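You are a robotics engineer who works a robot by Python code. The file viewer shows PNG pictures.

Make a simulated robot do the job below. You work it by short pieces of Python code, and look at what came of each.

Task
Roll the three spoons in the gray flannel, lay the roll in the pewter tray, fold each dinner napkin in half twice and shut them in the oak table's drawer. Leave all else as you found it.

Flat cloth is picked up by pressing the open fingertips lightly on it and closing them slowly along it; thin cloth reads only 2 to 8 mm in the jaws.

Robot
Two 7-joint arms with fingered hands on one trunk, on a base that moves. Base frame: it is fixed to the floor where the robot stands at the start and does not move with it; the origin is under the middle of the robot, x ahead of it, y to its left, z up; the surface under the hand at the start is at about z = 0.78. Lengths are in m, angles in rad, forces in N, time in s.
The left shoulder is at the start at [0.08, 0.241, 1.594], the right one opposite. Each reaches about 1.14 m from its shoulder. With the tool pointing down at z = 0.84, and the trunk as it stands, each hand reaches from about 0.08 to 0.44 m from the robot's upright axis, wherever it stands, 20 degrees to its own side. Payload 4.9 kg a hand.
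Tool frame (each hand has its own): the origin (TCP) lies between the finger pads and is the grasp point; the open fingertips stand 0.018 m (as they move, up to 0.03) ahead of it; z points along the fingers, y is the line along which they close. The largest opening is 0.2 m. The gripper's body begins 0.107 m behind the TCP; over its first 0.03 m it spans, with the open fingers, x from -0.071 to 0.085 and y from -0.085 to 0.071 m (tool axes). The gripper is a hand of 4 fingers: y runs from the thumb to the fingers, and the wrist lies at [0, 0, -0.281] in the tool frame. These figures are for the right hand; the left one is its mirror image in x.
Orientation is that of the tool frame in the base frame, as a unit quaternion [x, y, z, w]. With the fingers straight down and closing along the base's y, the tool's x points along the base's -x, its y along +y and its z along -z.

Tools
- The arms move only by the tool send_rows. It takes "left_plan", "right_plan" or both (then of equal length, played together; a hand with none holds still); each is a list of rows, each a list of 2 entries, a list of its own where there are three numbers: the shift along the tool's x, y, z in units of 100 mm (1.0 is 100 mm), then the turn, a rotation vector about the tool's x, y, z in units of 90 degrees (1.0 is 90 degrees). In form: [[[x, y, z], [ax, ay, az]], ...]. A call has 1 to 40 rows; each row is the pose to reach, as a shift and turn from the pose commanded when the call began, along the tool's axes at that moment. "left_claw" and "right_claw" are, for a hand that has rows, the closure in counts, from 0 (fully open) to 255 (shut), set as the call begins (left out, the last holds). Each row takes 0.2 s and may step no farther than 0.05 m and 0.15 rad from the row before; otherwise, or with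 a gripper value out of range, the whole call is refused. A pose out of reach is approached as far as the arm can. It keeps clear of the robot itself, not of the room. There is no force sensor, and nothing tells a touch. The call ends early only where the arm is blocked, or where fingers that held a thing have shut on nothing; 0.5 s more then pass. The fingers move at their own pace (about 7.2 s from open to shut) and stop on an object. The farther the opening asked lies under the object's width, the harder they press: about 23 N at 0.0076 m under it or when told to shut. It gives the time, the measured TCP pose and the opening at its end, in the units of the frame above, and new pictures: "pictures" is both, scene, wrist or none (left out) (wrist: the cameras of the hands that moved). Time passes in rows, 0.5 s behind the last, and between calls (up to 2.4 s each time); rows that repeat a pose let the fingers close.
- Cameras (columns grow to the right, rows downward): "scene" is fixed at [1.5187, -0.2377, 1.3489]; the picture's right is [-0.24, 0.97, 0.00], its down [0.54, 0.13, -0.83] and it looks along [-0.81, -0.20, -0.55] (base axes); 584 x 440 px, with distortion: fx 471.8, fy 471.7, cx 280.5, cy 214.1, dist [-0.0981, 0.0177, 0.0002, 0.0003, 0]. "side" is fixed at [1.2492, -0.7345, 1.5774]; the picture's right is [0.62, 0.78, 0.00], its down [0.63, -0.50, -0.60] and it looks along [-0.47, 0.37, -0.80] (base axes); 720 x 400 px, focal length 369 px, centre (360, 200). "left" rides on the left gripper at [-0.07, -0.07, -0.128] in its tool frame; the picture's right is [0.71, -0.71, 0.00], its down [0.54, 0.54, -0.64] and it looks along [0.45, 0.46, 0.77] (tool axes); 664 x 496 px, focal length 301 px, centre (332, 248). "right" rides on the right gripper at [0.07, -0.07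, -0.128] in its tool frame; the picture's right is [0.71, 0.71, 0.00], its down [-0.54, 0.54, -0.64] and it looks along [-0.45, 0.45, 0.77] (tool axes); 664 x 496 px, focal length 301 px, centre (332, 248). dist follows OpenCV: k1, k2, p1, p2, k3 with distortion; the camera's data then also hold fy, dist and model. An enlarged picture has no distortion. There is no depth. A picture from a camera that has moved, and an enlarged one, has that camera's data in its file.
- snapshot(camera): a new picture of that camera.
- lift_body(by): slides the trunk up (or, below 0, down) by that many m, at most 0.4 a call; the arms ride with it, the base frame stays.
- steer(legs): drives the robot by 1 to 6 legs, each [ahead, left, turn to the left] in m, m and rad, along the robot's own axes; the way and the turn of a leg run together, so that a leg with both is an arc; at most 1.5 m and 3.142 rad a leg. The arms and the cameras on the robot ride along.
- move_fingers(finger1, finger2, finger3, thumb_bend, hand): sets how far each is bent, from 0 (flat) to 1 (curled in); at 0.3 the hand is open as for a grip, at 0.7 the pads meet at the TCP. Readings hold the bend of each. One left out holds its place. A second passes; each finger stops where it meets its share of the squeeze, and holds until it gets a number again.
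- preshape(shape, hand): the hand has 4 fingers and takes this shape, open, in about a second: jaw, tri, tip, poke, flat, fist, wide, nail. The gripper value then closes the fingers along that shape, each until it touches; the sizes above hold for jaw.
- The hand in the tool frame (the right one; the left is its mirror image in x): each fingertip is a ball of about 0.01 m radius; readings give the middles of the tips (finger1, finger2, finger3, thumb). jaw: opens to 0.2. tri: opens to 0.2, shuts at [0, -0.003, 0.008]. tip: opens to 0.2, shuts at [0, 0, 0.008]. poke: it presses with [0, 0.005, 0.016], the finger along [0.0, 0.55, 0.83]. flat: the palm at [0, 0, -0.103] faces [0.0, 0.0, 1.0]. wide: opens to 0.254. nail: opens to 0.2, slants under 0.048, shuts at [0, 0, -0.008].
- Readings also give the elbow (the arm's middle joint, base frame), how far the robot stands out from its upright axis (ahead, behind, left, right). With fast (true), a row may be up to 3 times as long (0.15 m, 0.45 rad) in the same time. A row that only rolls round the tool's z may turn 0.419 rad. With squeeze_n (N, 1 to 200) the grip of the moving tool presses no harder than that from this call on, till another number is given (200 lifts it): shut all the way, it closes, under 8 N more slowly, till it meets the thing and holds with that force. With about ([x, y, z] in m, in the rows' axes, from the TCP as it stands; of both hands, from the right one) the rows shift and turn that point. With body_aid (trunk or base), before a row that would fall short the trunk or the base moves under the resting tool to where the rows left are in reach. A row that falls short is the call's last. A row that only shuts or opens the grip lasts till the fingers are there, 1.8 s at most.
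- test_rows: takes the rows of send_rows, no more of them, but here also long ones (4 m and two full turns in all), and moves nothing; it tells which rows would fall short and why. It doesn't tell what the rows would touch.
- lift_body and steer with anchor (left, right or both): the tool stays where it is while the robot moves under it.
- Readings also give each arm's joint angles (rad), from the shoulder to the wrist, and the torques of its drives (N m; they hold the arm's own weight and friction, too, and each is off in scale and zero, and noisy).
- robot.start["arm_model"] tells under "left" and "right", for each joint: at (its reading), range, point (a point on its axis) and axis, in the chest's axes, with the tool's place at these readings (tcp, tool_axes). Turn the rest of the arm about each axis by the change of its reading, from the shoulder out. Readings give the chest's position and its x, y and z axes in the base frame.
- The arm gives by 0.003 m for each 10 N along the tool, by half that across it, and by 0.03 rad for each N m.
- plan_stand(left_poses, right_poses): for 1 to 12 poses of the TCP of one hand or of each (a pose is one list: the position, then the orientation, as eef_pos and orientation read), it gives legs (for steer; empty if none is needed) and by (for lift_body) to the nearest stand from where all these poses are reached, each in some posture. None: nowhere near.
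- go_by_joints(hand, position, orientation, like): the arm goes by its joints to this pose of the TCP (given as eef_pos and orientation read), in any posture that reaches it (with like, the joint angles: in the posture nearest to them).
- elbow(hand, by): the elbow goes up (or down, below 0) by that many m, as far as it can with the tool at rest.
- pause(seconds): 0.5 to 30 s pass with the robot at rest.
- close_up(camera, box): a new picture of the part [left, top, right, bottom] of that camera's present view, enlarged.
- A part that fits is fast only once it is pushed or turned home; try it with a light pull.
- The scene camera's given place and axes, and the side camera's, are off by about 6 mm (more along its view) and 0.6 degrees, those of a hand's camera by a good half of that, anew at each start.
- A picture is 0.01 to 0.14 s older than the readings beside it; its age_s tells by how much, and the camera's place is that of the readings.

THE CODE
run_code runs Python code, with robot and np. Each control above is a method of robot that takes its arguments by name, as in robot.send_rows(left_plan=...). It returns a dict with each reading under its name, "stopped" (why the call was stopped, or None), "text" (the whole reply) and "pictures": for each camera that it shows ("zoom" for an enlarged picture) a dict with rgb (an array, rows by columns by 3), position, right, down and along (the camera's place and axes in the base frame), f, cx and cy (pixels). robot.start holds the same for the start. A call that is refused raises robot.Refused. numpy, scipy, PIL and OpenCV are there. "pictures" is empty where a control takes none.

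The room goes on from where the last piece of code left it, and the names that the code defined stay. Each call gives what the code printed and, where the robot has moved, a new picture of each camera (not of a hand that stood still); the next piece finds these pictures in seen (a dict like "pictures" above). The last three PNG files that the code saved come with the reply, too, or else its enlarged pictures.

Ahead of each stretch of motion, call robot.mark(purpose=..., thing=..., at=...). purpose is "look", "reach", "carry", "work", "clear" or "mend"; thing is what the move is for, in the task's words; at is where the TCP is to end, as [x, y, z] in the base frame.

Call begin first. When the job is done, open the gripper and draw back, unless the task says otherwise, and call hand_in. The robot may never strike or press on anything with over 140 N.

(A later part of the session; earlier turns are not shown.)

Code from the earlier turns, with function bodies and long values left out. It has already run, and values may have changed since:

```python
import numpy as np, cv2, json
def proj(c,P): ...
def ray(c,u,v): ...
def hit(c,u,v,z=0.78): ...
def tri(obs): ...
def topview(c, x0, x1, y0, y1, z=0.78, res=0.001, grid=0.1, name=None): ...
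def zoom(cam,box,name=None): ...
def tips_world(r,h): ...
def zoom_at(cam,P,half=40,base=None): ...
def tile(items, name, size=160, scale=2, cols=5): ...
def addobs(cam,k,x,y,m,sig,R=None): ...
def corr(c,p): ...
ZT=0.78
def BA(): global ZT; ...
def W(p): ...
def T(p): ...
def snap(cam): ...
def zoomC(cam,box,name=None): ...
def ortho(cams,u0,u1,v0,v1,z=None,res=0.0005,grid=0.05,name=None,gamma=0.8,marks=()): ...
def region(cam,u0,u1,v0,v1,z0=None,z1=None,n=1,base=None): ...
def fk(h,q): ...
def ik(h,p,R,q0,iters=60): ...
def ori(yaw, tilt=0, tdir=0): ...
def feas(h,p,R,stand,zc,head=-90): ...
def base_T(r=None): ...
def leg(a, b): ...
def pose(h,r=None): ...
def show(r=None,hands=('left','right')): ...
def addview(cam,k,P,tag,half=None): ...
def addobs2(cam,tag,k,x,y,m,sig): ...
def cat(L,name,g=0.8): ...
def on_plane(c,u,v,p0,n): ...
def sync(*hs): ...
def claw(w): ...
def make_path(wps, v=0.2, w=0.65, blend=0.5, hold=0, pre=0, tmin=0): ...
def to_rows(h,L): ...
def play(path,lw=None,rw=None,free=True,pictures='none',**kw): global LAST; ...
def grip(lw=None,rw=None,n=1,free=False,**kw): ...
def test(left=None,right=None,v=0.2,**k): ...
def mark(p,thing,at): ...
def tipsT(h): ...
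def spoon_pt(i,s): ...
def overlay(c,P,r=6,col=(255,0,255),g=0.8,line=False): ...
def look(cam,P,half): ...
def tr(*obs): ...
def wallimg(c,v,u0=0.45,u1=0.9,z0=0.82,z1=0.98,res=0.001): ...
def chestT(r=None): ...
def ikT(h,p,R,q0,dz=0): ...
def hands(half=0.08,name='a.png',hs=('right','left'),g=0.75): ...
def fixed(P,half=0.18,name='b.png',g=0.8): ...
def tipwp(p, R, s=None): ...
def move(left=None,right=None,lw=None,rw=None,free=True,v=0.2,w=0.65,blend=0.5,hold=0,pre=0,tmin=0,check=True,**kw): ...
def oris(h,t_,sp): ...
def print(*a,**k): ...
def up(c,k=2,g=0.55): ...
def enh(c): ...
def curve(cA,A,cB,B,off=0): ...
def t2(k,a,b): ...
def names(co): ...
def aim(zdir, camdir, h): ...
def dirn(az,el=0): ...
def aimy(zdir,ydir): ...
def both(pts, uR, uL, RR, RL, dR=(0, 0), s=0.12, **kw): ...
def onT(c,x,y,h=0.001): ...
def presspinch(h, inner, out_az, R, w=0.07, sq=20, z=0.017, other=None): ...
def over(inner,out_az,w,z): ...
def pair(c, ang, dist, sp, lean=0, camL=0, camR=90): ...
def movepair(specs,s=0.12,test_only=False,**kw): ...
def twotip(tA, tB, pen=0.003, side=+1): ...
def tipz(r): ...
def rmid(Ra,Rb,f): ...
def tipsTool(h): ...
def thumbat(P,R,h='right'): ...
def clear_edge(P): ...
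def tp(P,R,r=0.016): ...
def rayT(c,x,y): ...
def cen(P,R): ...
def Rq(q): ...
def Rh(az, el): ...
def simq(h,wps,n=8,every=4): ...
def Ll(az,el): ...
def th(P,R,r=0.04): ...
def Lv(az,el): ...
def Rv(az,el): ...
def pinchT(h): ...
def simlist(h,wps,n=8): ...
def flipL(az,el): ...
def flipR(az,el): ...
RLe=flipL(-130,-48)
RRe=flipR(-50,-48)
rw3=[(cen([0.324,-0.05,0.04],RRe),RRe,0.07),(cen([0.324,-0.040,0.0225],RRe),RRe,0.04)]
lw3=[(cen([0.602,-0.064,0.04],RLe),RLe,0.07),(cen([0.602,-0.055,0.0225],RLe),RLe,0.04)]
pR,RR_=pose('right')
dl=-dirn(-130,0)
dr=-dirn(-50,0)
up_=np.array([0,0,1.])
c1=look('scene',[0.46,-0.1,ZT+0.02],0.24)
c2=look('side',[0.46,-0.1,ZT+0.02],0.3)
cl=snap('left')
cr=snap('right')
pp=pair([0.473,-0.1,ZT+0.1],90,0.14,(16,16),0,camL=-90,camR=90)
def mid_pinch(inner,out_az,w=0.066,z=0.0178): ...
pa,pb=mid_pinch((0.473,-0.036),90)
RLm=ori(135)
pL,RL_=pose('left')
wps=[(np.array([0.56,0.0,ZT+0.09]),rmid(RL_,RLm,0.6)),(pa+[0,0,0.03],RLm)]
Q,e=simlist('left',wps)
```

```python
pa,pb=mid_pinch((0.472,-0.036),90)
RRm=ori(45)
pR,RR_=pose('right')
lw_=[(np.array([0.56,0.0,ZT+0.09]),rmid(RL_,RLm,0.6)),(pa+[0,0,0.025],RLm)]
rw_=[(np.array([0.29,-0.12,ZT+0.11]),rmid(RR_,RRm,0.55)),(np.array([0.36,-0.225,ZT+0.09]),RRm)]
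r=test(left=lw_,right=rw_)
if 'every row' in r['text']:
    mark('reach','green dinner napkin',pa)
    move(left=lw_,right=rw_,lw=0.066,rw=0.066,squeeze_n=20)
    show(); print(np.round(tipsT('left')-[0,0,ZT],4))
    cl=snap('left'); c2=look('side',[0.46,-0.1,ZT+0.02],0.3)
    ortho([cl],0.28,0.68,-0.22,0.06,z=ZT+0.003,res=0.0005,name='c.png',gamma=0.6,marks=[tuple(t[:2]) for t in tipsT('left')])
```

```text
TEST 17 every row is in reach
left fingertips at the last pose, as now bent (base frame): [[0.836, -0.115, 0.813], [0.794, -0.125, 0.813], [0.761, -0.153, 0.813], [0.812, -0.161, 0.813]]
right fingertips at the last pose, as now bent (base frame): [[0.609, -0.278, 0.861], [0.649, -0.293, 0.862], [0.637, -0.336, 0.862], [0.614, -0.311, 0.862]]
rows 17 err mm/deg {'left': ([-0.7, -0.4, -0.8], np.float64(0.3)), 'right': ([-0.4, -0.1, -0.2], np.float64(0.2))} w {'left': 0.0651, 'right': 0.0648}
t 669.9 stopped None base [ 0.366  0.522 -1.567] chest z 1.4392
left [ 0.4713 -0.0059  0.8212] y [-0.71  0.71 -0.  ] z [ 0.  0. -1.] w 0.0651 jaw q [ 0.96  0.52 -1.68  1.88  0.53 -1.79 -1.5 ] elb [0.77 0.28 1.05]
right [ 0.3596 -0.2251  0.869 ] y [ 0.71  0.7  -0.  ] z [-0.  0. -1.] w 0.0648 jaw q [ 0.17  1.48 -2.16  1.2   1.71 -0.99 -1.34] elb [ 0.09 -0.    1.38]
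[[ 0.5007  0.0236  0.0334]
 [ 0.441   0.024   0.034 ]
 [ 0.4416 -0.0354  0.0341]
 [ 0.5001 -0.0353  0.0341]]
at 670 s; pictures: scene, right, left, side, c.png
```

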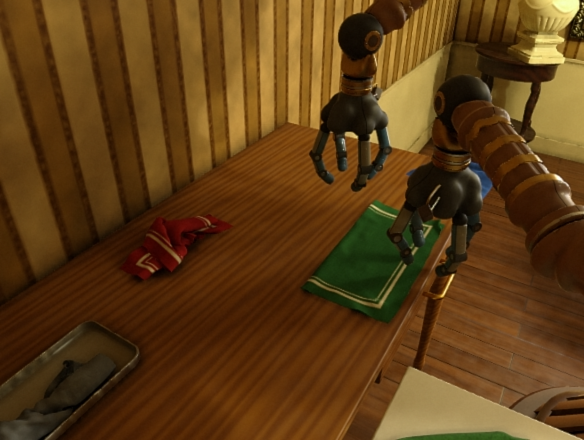

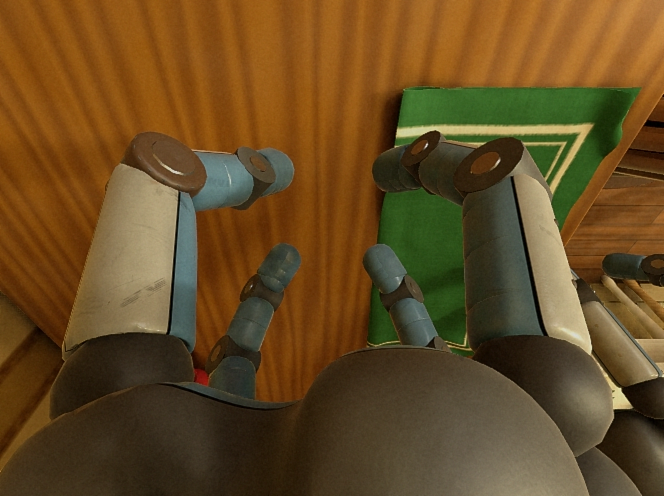

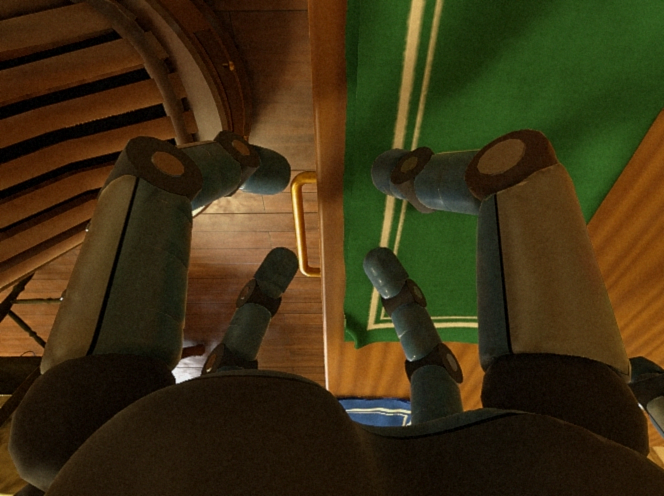

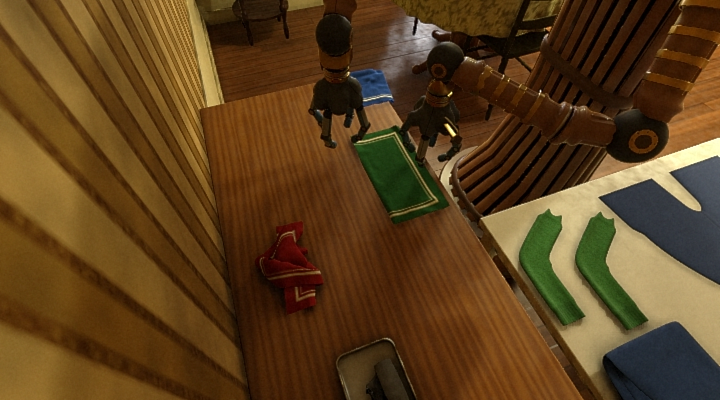

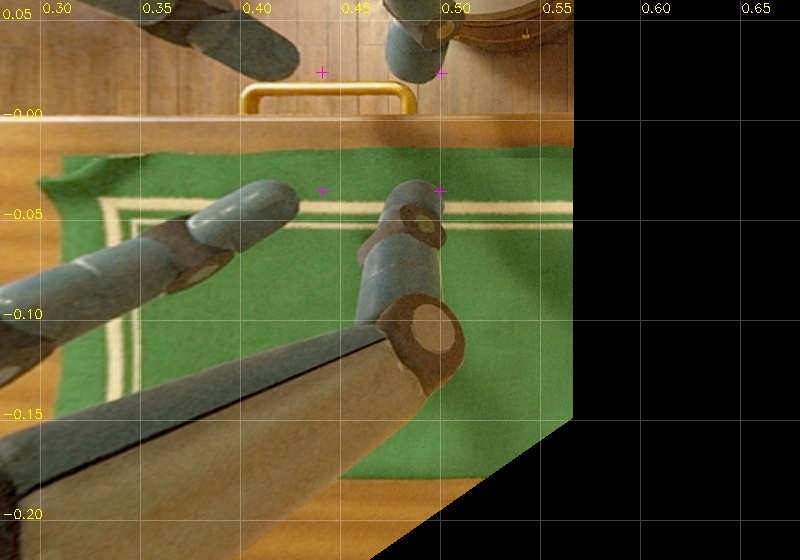

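```python
pa,pb=mid_pinch((0.4728,-0.0375),90,z=0.0182)
mark('work','green dinner napkin',pb)
move(left=[(pa,RLm)],v=0.05,free=False)
move(left=[(pb,RLm)],lw=0.0,free=False,tmin=2.2,hold=2,squeeze_n=20)
print(np.round(tipsT('left')-[0,0,ZT],4))
RLm2=pair([0.473,-0.1,ZT+0.1],90,0.14,(28,16),0,camL=-90,camR=90)[0][1]
move(left=[(cen([pb[0],pb[1],0.022],RLm2),RLm2)],w=0.45,free=False)
show()
c1=look('scene',[0.47,-0.1,ZT+0.02],0.24); c2=look('side',[0.47,-0.1,ZT+0.02],0.28)
cat([c1['rgb'],c2['rgb']],'a.png',0.55)
cl=snap('left'); cr=snap('right'); cat([cl['rgb'],cr['rgb']],'b.png',0.55)
ortho([cr,c1,c2],0.25,0.7,-0.25,0.05,z=ZT+0.004,res=0.0006,name='c.png',gamma=0.6)
```

```text
rows 5 err mm/deg {'left': ([0.3, -0.7, 1.9], np.float64(0.5))} w {'left': 0.0657}
rows 13 err mm/deg {'left': ([0.6, 0.6, 1.8], np.float64(0.2))} w {'left': 0.0099}
[[ 0.4831 -0.0204  0.0181]
 [ 0.4649 -0.0192  0.0171]
 [ 0.4614 -0.0327  0.0125]
 [ 0.4799 -0.0335  0.0133]]
rows 8 err mm/deg {'left': ([0.1, 0.4, 0.3], np.float64(0.2))} w {'left': 0.0099}
t 678.6 stopped None base [ 0.366  0.522 -1.567] chest z 1.438
left [ 0.4729 -0.0238  0.8086] y [-0.71  0.62 -0.33] z [-0.   -0.47 -0.88] w 0.0099 jaw q [ 1.28  0.58 -2.16  2.04  0.05 -1.42 -1.33] elb [0.81 0.35 1.05]
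right [ 0.3602 -0.2248  0.8693] y [ 0.71  0.7  -0.  ] z [-0.  0. -1.] w 0.0648 jaw q [ 0.17  1.48 -2.16  1.2   1.71 -0.99 -1.34] elb [ 0.09 -0.    1.38]
a.png [(443, 584), (400, 720)]
b.png [(496, 664), (496, 664)]
at 679 s; pictures: scene, left, side, a.png, b.png, c.png
```

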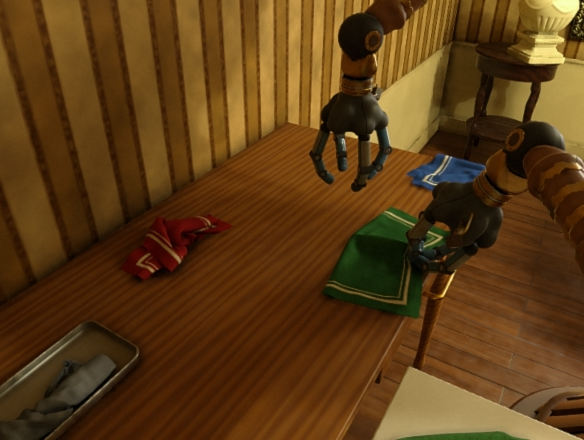

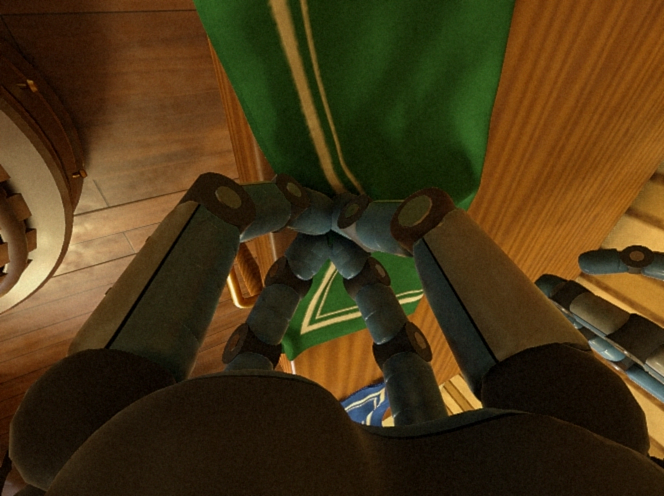

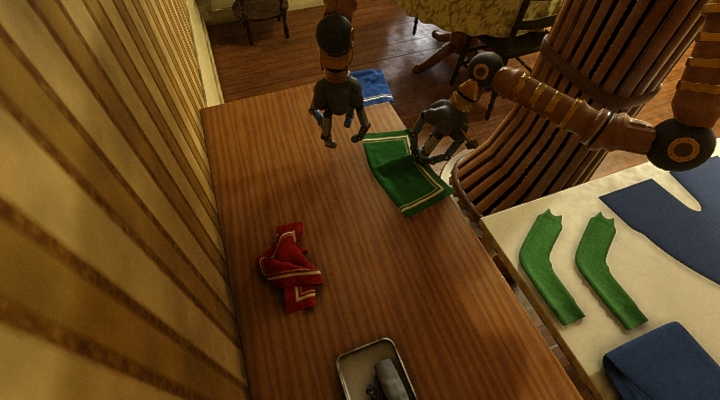

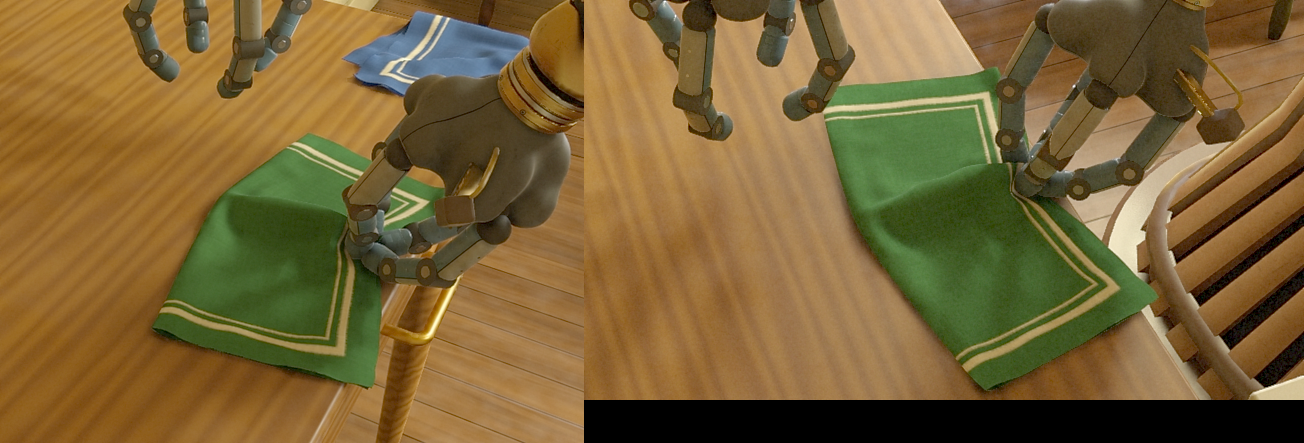

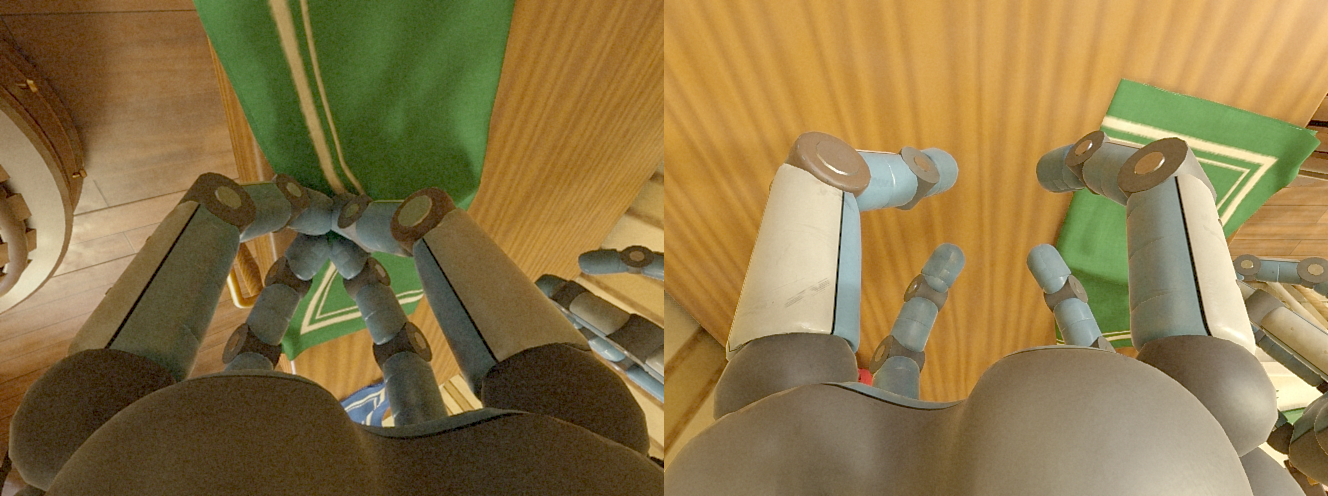

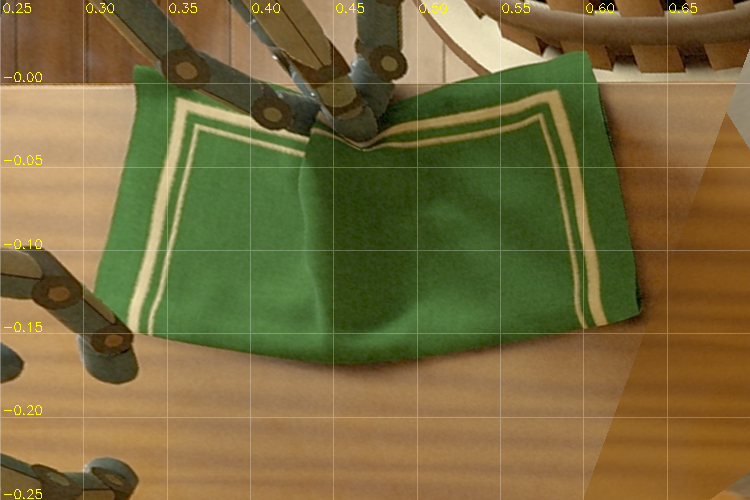

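```python
qa,qb=mid_pinch((0.4705,-0.150),-90,z=0.0182)
mark('reach','green dinner napkin',qa)
wps=[(qa+np.array([-0.02,-0.015,0.05]),RRm),(qa+[0,0,0.022],RRm,0.1),(qa,RRm,0.05)]
r=test(right=wps)
if 'every row' in r['text']:
    move(right=wps,free=False,blend=0.4)
    print(np.round(tipsT('right')-[0,0,ZT],4))
    cr=snap('right'); c2=look('side',[0.47,-0.1,ZT+0.02],0.2); c1=look('scene',[0.47,-0.1,ZT+0.02],0.17)
    cat([c1['rgb'],c2['rgb']],'a.png',0.55)
    ortho([cr],0.28,0.68,-0.25,0.03,z=ZT+0.004,res=0.0005,name='c.png',gamma=0.6)
```

```text
TEST 10 every row is in reach
right fingertips at the last pose, as now bent (base frame): [[0.723, -0.261, 0.79], [0.78, -0.28, 0.79], [0.762, -0.337, 0.79], [0.705, -0.318, 0.79]]
rows 9 err mm/deg {'right': ([0.4, -0.2, 2.4], np.float64(0.2))} w {'right': 0.0651}
[[ 0.4413 -0.1511  0.0126]
 [ 0.5008 -0.1511  0.0122]
 [ 0.5012 -0.2114  0.0127]
 [ 0.4417 -0.21    0.0127]]
a.png [(443, 584), (400, 720)]
at 681 s; pictures: scene, right, side, a.png, c.png
```

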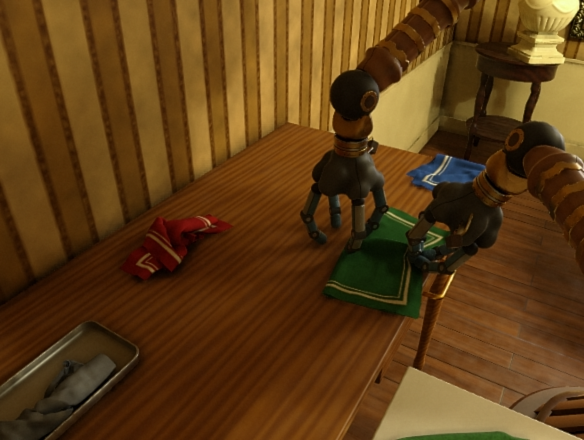

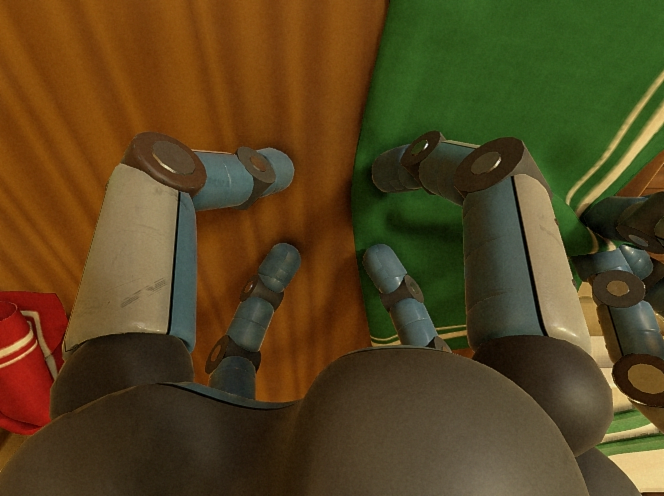

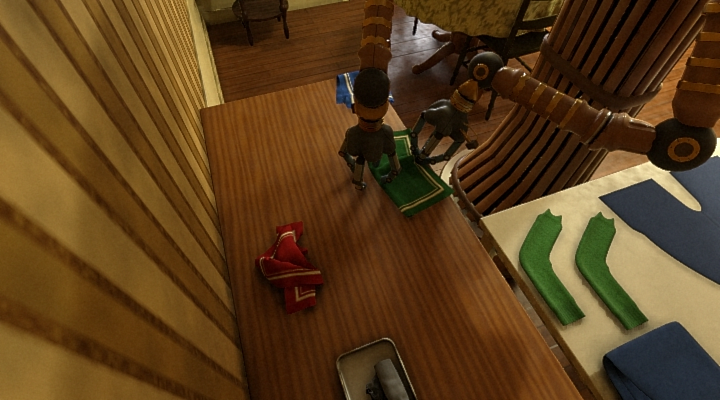

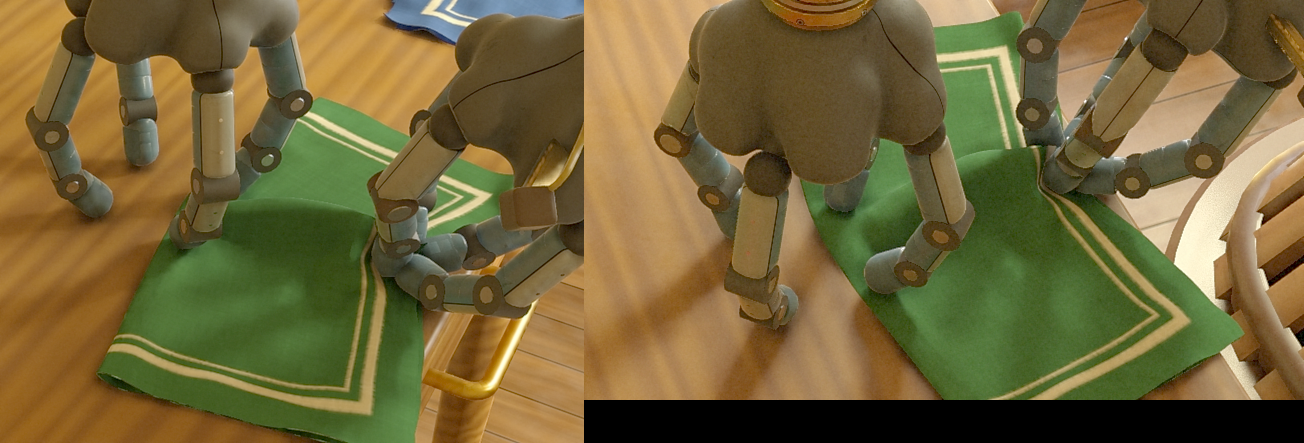

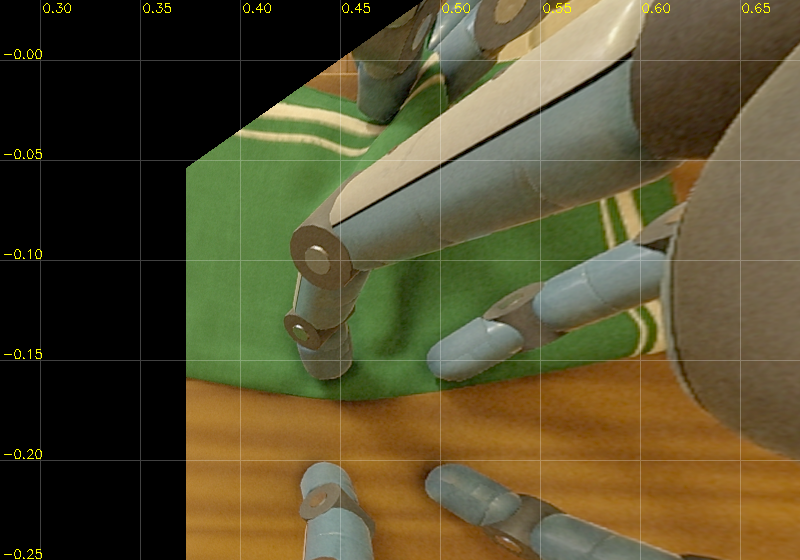

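```python
mark('work','green dinner napkin',qb)
move(right=[(qb,RRm)],rw=0.0,free=False,tmin=2.2,hold=2,squeeze_n=20)
print(np.round(tipsT('right')-[0,0,ZT],4))
def cT(h): return tipsT(h).mean(0)-[0,0,ZT]
print(cT('left'),cT('right'))
dist=np.linalg.norm((cT('left')-cT('right'))[:2]); print(dist)
def PP(c,ang,dist,sp,lean): return pair(c,ang,dist,sp,lean,camL=-90,camR=90)
def mvp(specs,s=0.12,test_only=False,**kw):
    L=[PP(*x) for x in specs]; l=[(x[0][0],x[0][1]) for x in L]; r=[(x[1][0],x[1][1]) for x in L]
    if test_only: return test(left=l,right=r)
    return move(left=l,right=r,v=s,**kw)
cm=(cT('left')+cT('right'))/2
specs=[([cm[0],cm[1]-0.005,ZT+0.07],90,dist,(18,12),0)]
mvp(specs,s=0.08,free=False)
c1=look('scene',[0.47,-0.1,ZT+0.04],0.2); c2=look('side',[0.47,-0.1,ZT+0.04],0.24)
cat([c1['rgb'],c2['rgb']],'a.png',0.55)
cl=snap('left'); cr=snap('right'); cat([cl['rgb'],cr['rgb']],'b.png',0.55)
```

```text
rows 13 err mm/deg {'right': ([1.4, -3.3, 5.0], np.float64(0.7))} w {'right': 0.0}
[[ 0.4583 -0.1507  0.0166]
 [ 0.4758 -0.1552  0.0144]
 [ 0.4802 -0.1676  0.0114]
 [ 0.467  -0.1672  0.0109]]
[ 0.47224586 -0.02529229  0.02499244] [ 0.47034502 -0.16014119  0.01334383]
0.1348622936238554
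rows 7 err mm/deg {'left': ([1.0, 0.6, 0.2], np.float64(0.0)), 'right': ([1.0, 0.7, 0.1], np.float64(0.3))} w {'left': 0.0096, 'right': 0.0}
a.png [(443, 584), (400, 720)]
b.png [(496, 664), (496, 664)]
at 688 s; pictures: scene, right, left, side, a.png, b.png
```

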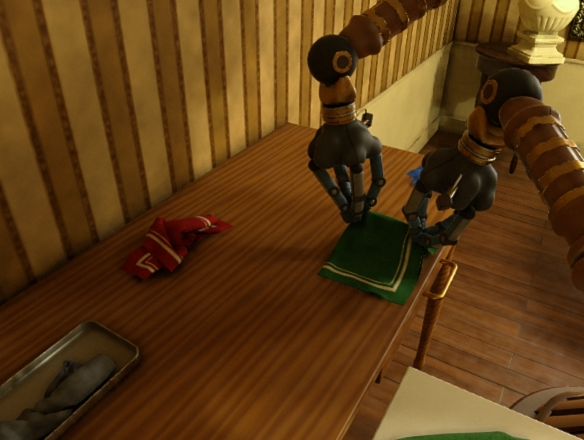

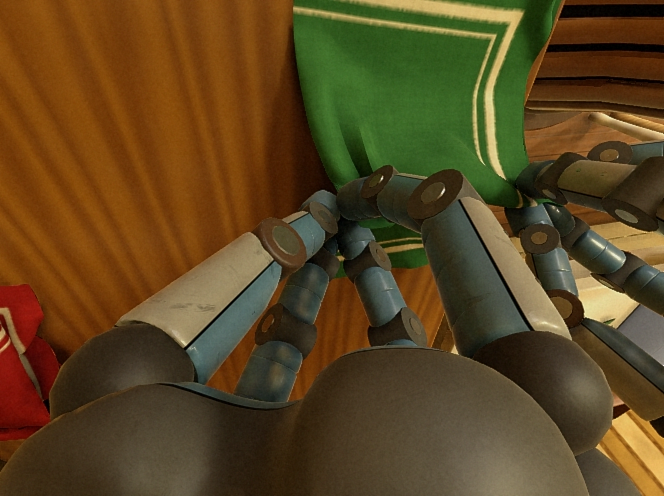

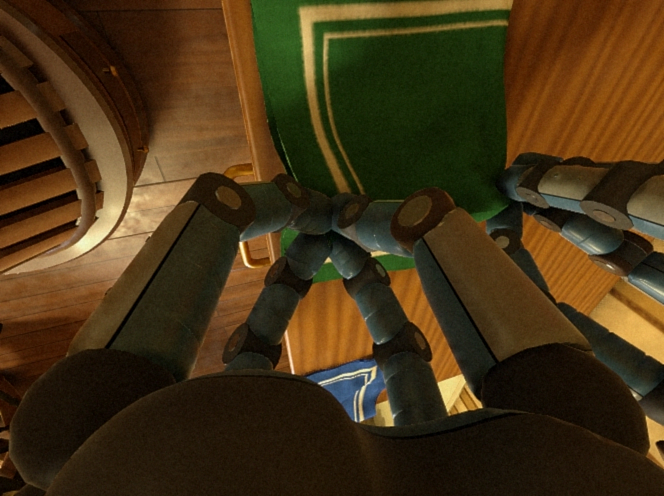

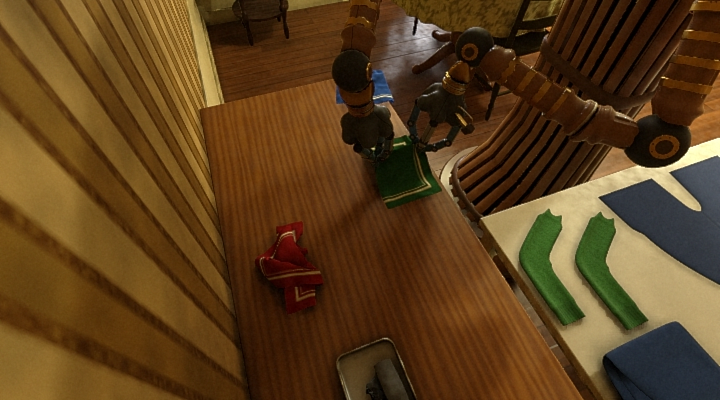

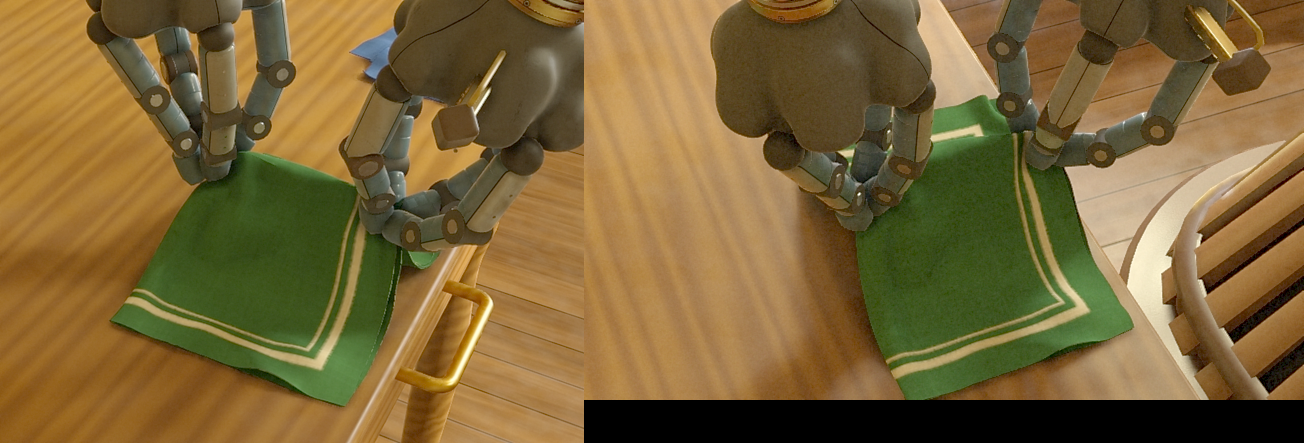

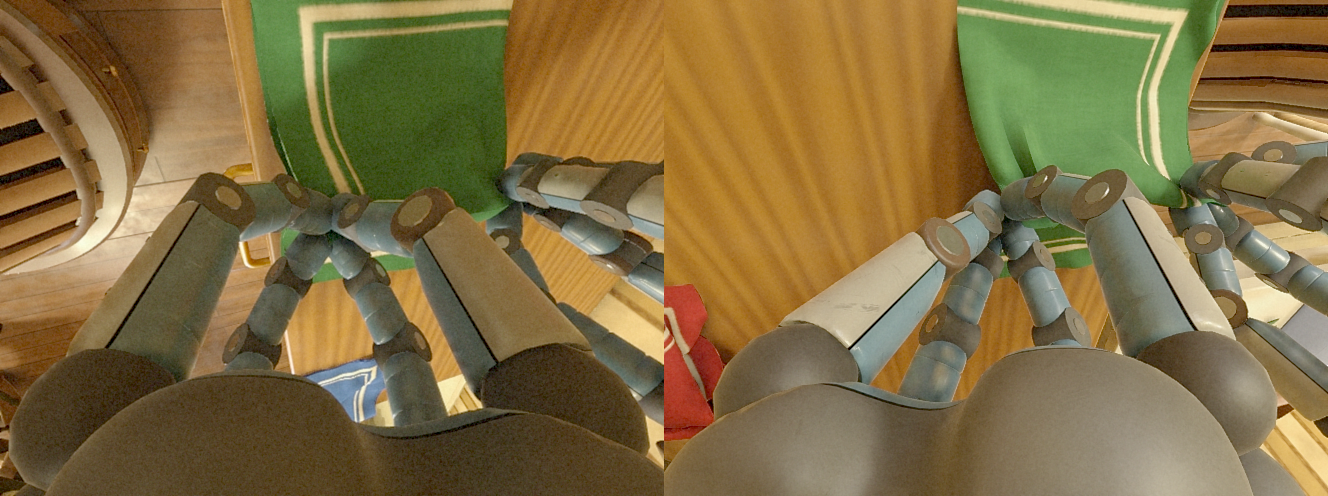

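```python
uc=0.279
specs=[([0.468,-0.115,ZT+0.15],90,0.135,(16,14),0),([0.44,-0.17,ZT+0.205],70,0.135,(16,16),0),([0.35,-0.26,ZT+0.205],25,0.135,(16,16),8),([uc,-0.305,ZT+0.195],0,0.135,(16,16),20)]
r=mvp(specs,test_only=True)
L=[PP(*x) for x in specs]
Q,e=simlist('left',[(x[0][0],x[0][1]) for x in L],4); print(np.round(Q[3::4],2),e)
if 'every row' in r['text']:
    mark('carry','green dinner napkin',specs[-1][0])
    mvp(specs,s=0.12,w=0.5,blend=0.9)
    show()
    c1=look('scene',[0.3,-0.305,ZT+0.11],0.15); c2=look('side',[0.3,-0.305,ZT+0.11],0.18)
    cat([c1['rgb'],c2['rgb']],'a.png',0.55)
    cl=snap('left'); cr=snap('right'); cat([cl['rgb'],cr['rgb']],'b.png',0.55)
```

```text
TEST 18 every row is in reach
left fingertips at the last pose, as now bent (base frame): [[0.591, -0.387, 0.981], [0.597, -0.373, 0.974], [0.585, -0.365, 0.972], [0.578, -0.381, 0.979]]
right fingertips at the last pose, as now bent (base frame): [[0.472, -0.325, 0.974], [0.464, -0.34, 0.977], [0.451, -0.343, 0.973], [0.455, -0.332, 0.969]]
[[ 0.92  0.55 -1.59  2.12  0.38 -1.86 -1.48]
 [ 0.79  0.73 -1.41  2.04  0.64 -1.79 -1.77]
 [ 0.57  0.99 -1.38  1.64  0.91 -1.47 -2.56]
 [ 0.43  1.21 -1.58  1.41  1.07 -1.08 -2.94]] 0.0004981304910345418
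rows 25 err mm/deg {'left': ([-0.0, 0.6, -0.1], np.float64(0.1)), 'right': ([0.7, 0.5, 0.7], np.float64(0.3))} w {'left': 0.0096, 'right': 0.0}
t 694.6 stopped None base [ 0.366  0.522 -1.567] chest z 1.4378
left [ 0.3487 -0.3018  0.9813] y [ 0.68  0.6  -0.42] z [-0.27 -0.33 -0.9 ] w 0.0096 jaw q [ 0.44  1.1  -1.45  1.44  0.96 -1.19 -3.  ] elb [0.74 0.07 1.24]
right [ 0.21   -0.3018  0.9821] y [ 0.68 -0.6   0.43] z [ 0.28 -0.33 -0.9 ] w 0.0 jaw q [ 0.59  1.72 -2.22  1.54  1.64 -0.49  0.11] elb [-0.09  0.05  1.48]
a.png [(443, 584), (400, 720)]
b.png [(496, 664), (496, 664)]
at 696 s; pictures: scene, right, left, side, a.png, b.png
```

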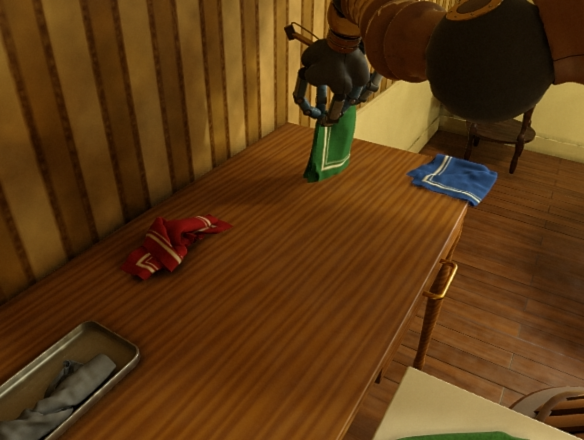

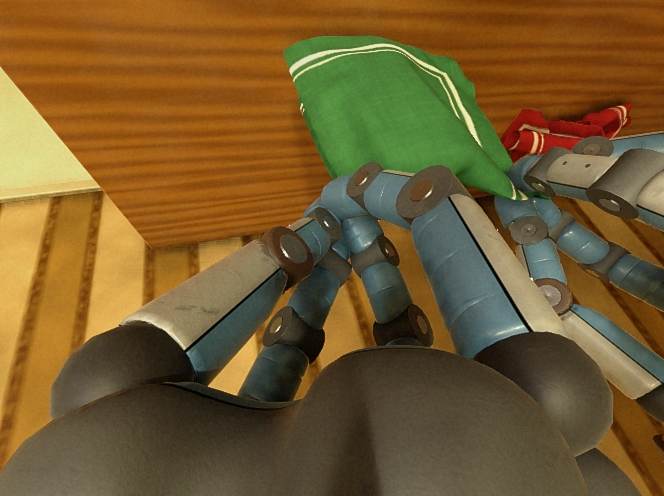

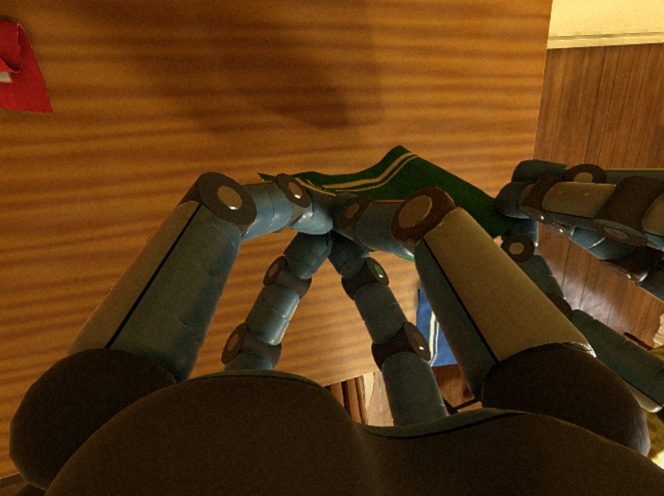

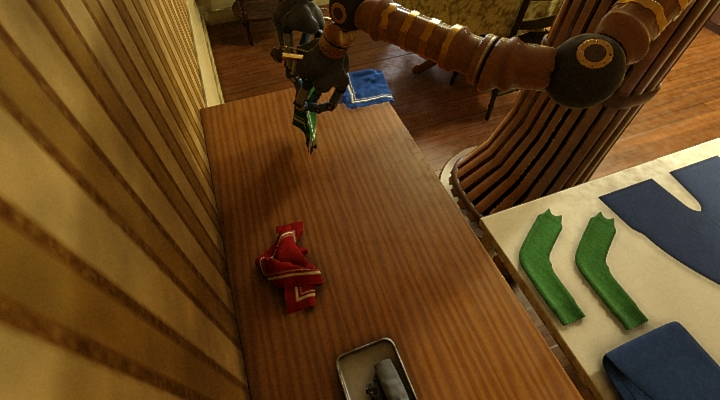

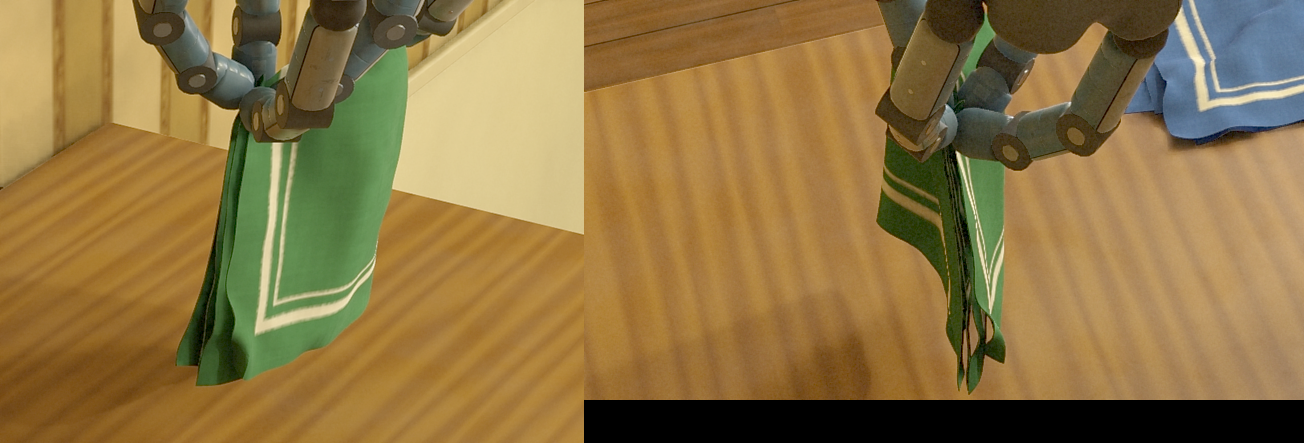

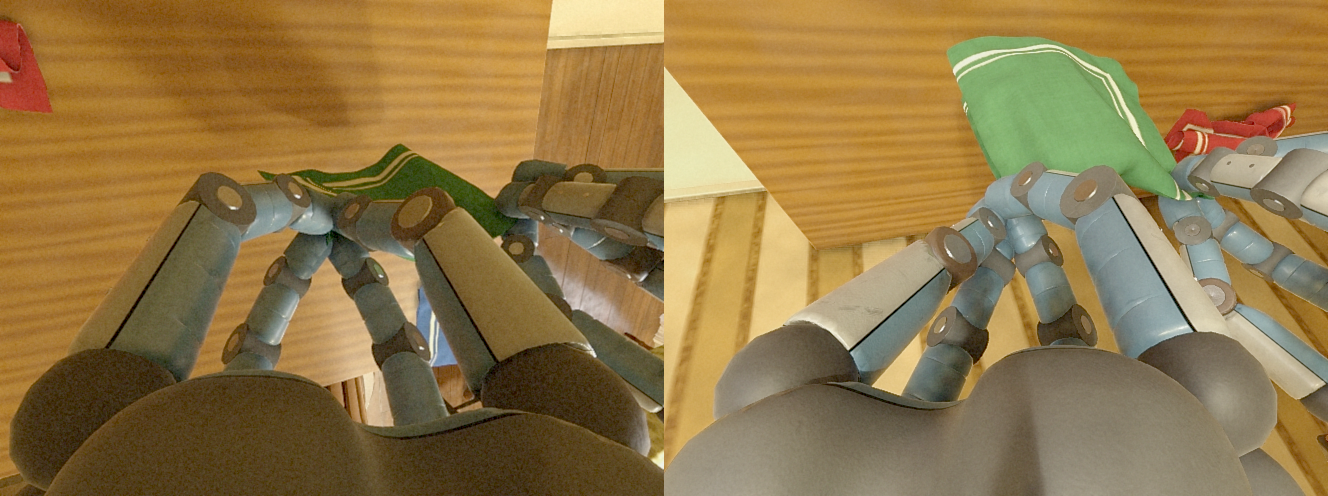

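```python
specs=[([uc,-0.28,ZT+0.168],0,0.135,(16,16),30),([uc,-0.19,ZT+0.142],0,0.135,(16,16),37),([uc,-0.115,ZT+0.105],0,0.135,(16,16),42),([uc,-0.04,ZT+0.056],0,0.135,(16,16),45),([uc,0.021,ZT+0.019],0,0.135,(16,16),45)]
r=mvp(specs,test_only=True)
if 'every row' in r['text']:
    mark('carry','green dinner napkin',specs[-1][0])
    mvp(specs,s=0.13)
    show()
    c1=look('scene',[0.28,-0.07,ZT],0.16); c2=look('side',[0.28,-0.07,ZT],0.18)
    cat([c1['rgb'],c2['rgb']],'a.png',0.55)
    cl=snap('left'); cr=snap('right'); cat([cl['rgb'],cr['rgb']],'b.png',0.55)
```

```text
TEST 13 every row is in reach
left fingertips at the last pose, as now bent (base frame): [[0.695, -0.076, 0.808], [0.701, -0.066, 0.794], [0.689, -0.059, 0.791], [0.682, -0.07, 0.805]]
right fingertips at the last pose, as now bent (base frame): [[0.566, -0.014, 0.789], [0.572, -0.026, 0.798], [0.562, -0.034, 0.803], [0.557, -0.026, 0.794]]
rows 18 err mm/deg {'left': ([1.7, -0.5, -0.3], np.float64(0.3)), 'right': ([-1.5, -0.2, -0.4], np.float64(0.2))} w {'left': 0.0096, 'right': 0.0}
t 706.5 stopped None base [ 0.366  0.522 -1.567] chest z 1.438
left [0.3504 0.0259 0.8033] y [ 0.68  0.36 -0.64] z [-0.28 -0.68 -0.68] w 0.0096 jaw q [ 0.99  0.75 -2.41  2.02 -0.33 -1.14 -2.31] elb [0.83 0.27 1.09]
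right [0.2078 0.0262 0.8032] y [ 0.68 -0.36  0.64] z [ 0.27 -0.68 -0.68] w 0.0 jaw q [ 0.18 -0.53 -0.1   2.11  0.4  -0.87 -1.15] elb [0.16 0.63 1.03]
a.png [(443, 584), (400, 720)]
b.png [(496, 664), (496, 664)]
at 707 s; pictures: scene, right, left, side, a.png, b.png
```

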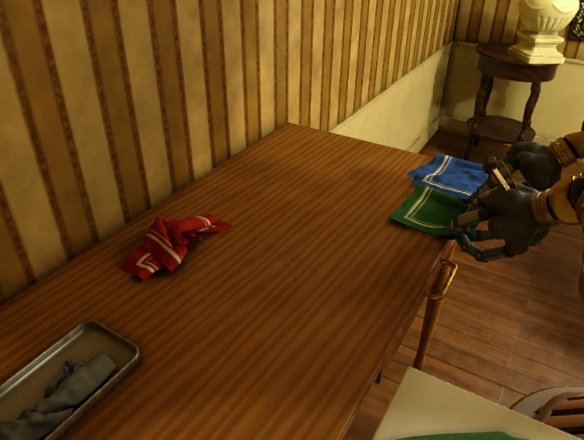

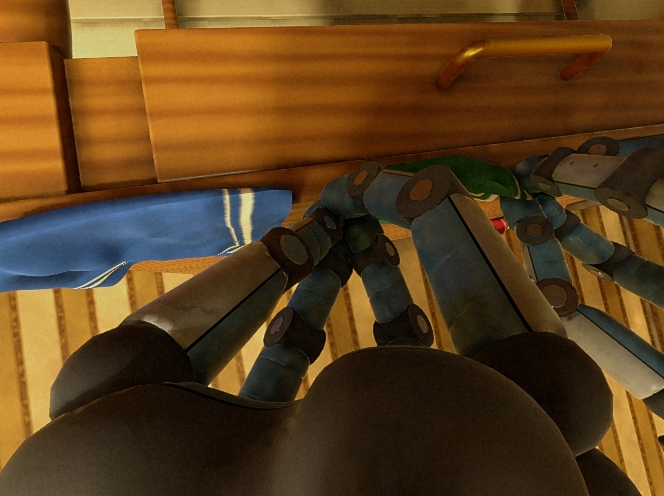

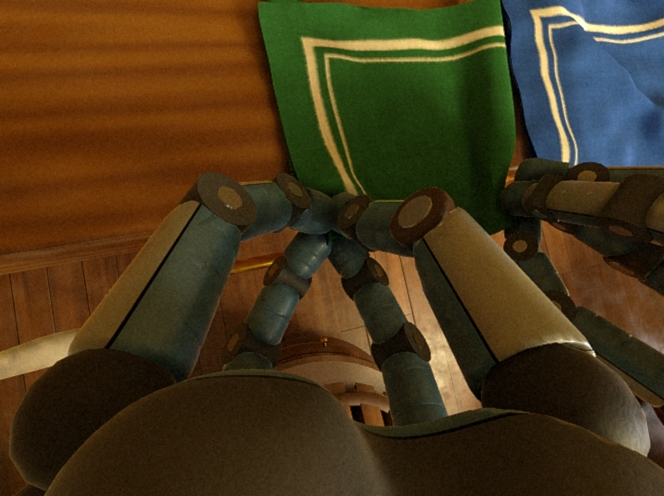

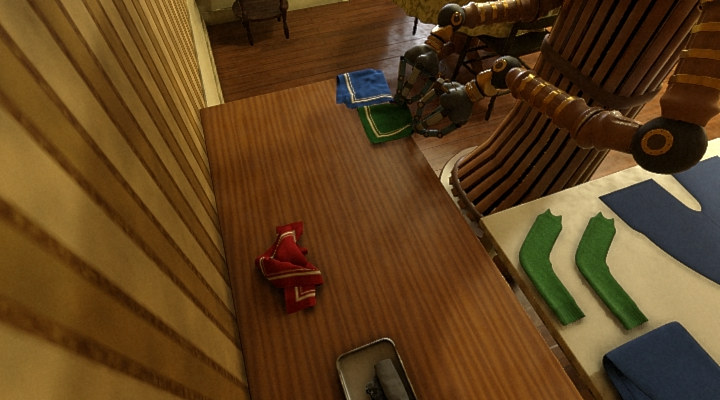

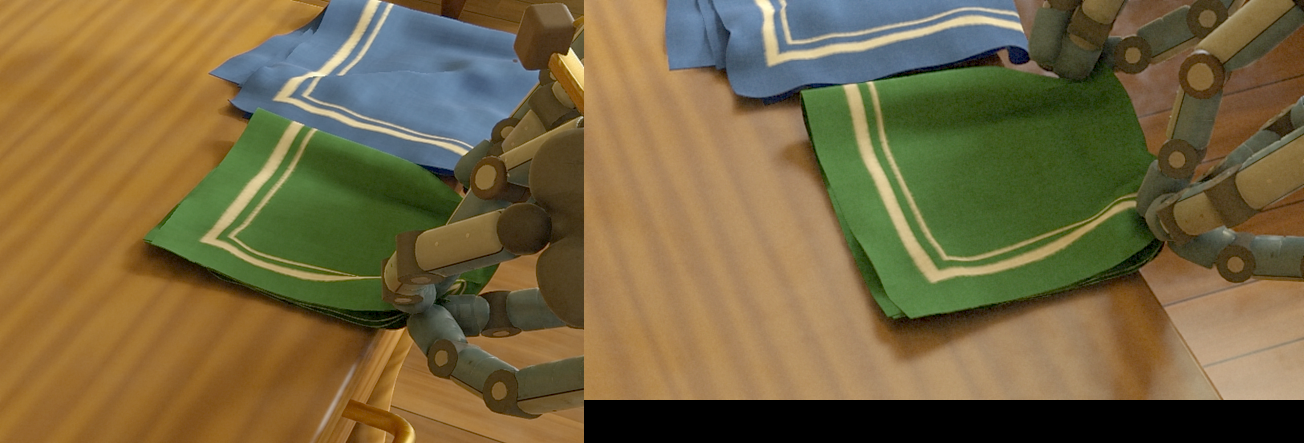

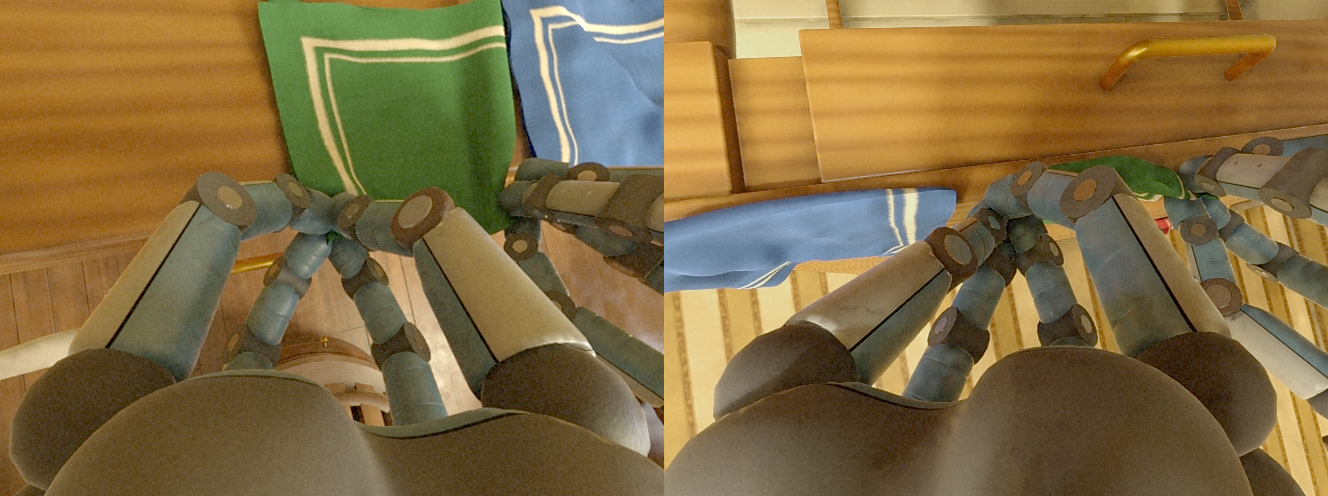

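```python
c1=look('scene',[0.66,-0.45,ZT+0.01],0.16); c2=look('side',[0.66,-0.45,ZT+0.01],0.26)
cat([c1['rgb'],c2['rgb']],'a.png',0.6)
d1=look('scene',[0.57,-0.42,ZT+0.01],0.07); d2=look('side',[0.57,-0.42,ZT+0.01],0.1)
cat([d1['rgb'],d2['rgb']],'b.png',0.55)
ortho([c2],0.5,0.85,-0.6,-0.3,z=ZT+0.002,res=0.0005,name='c.png',gamma=0.6)
```

```text
a.png [(443, 584), (400, 720)]
b.png [(443, 584), (400, 720)]
at 710 s; pictures: a.png, b.png, c.png
```

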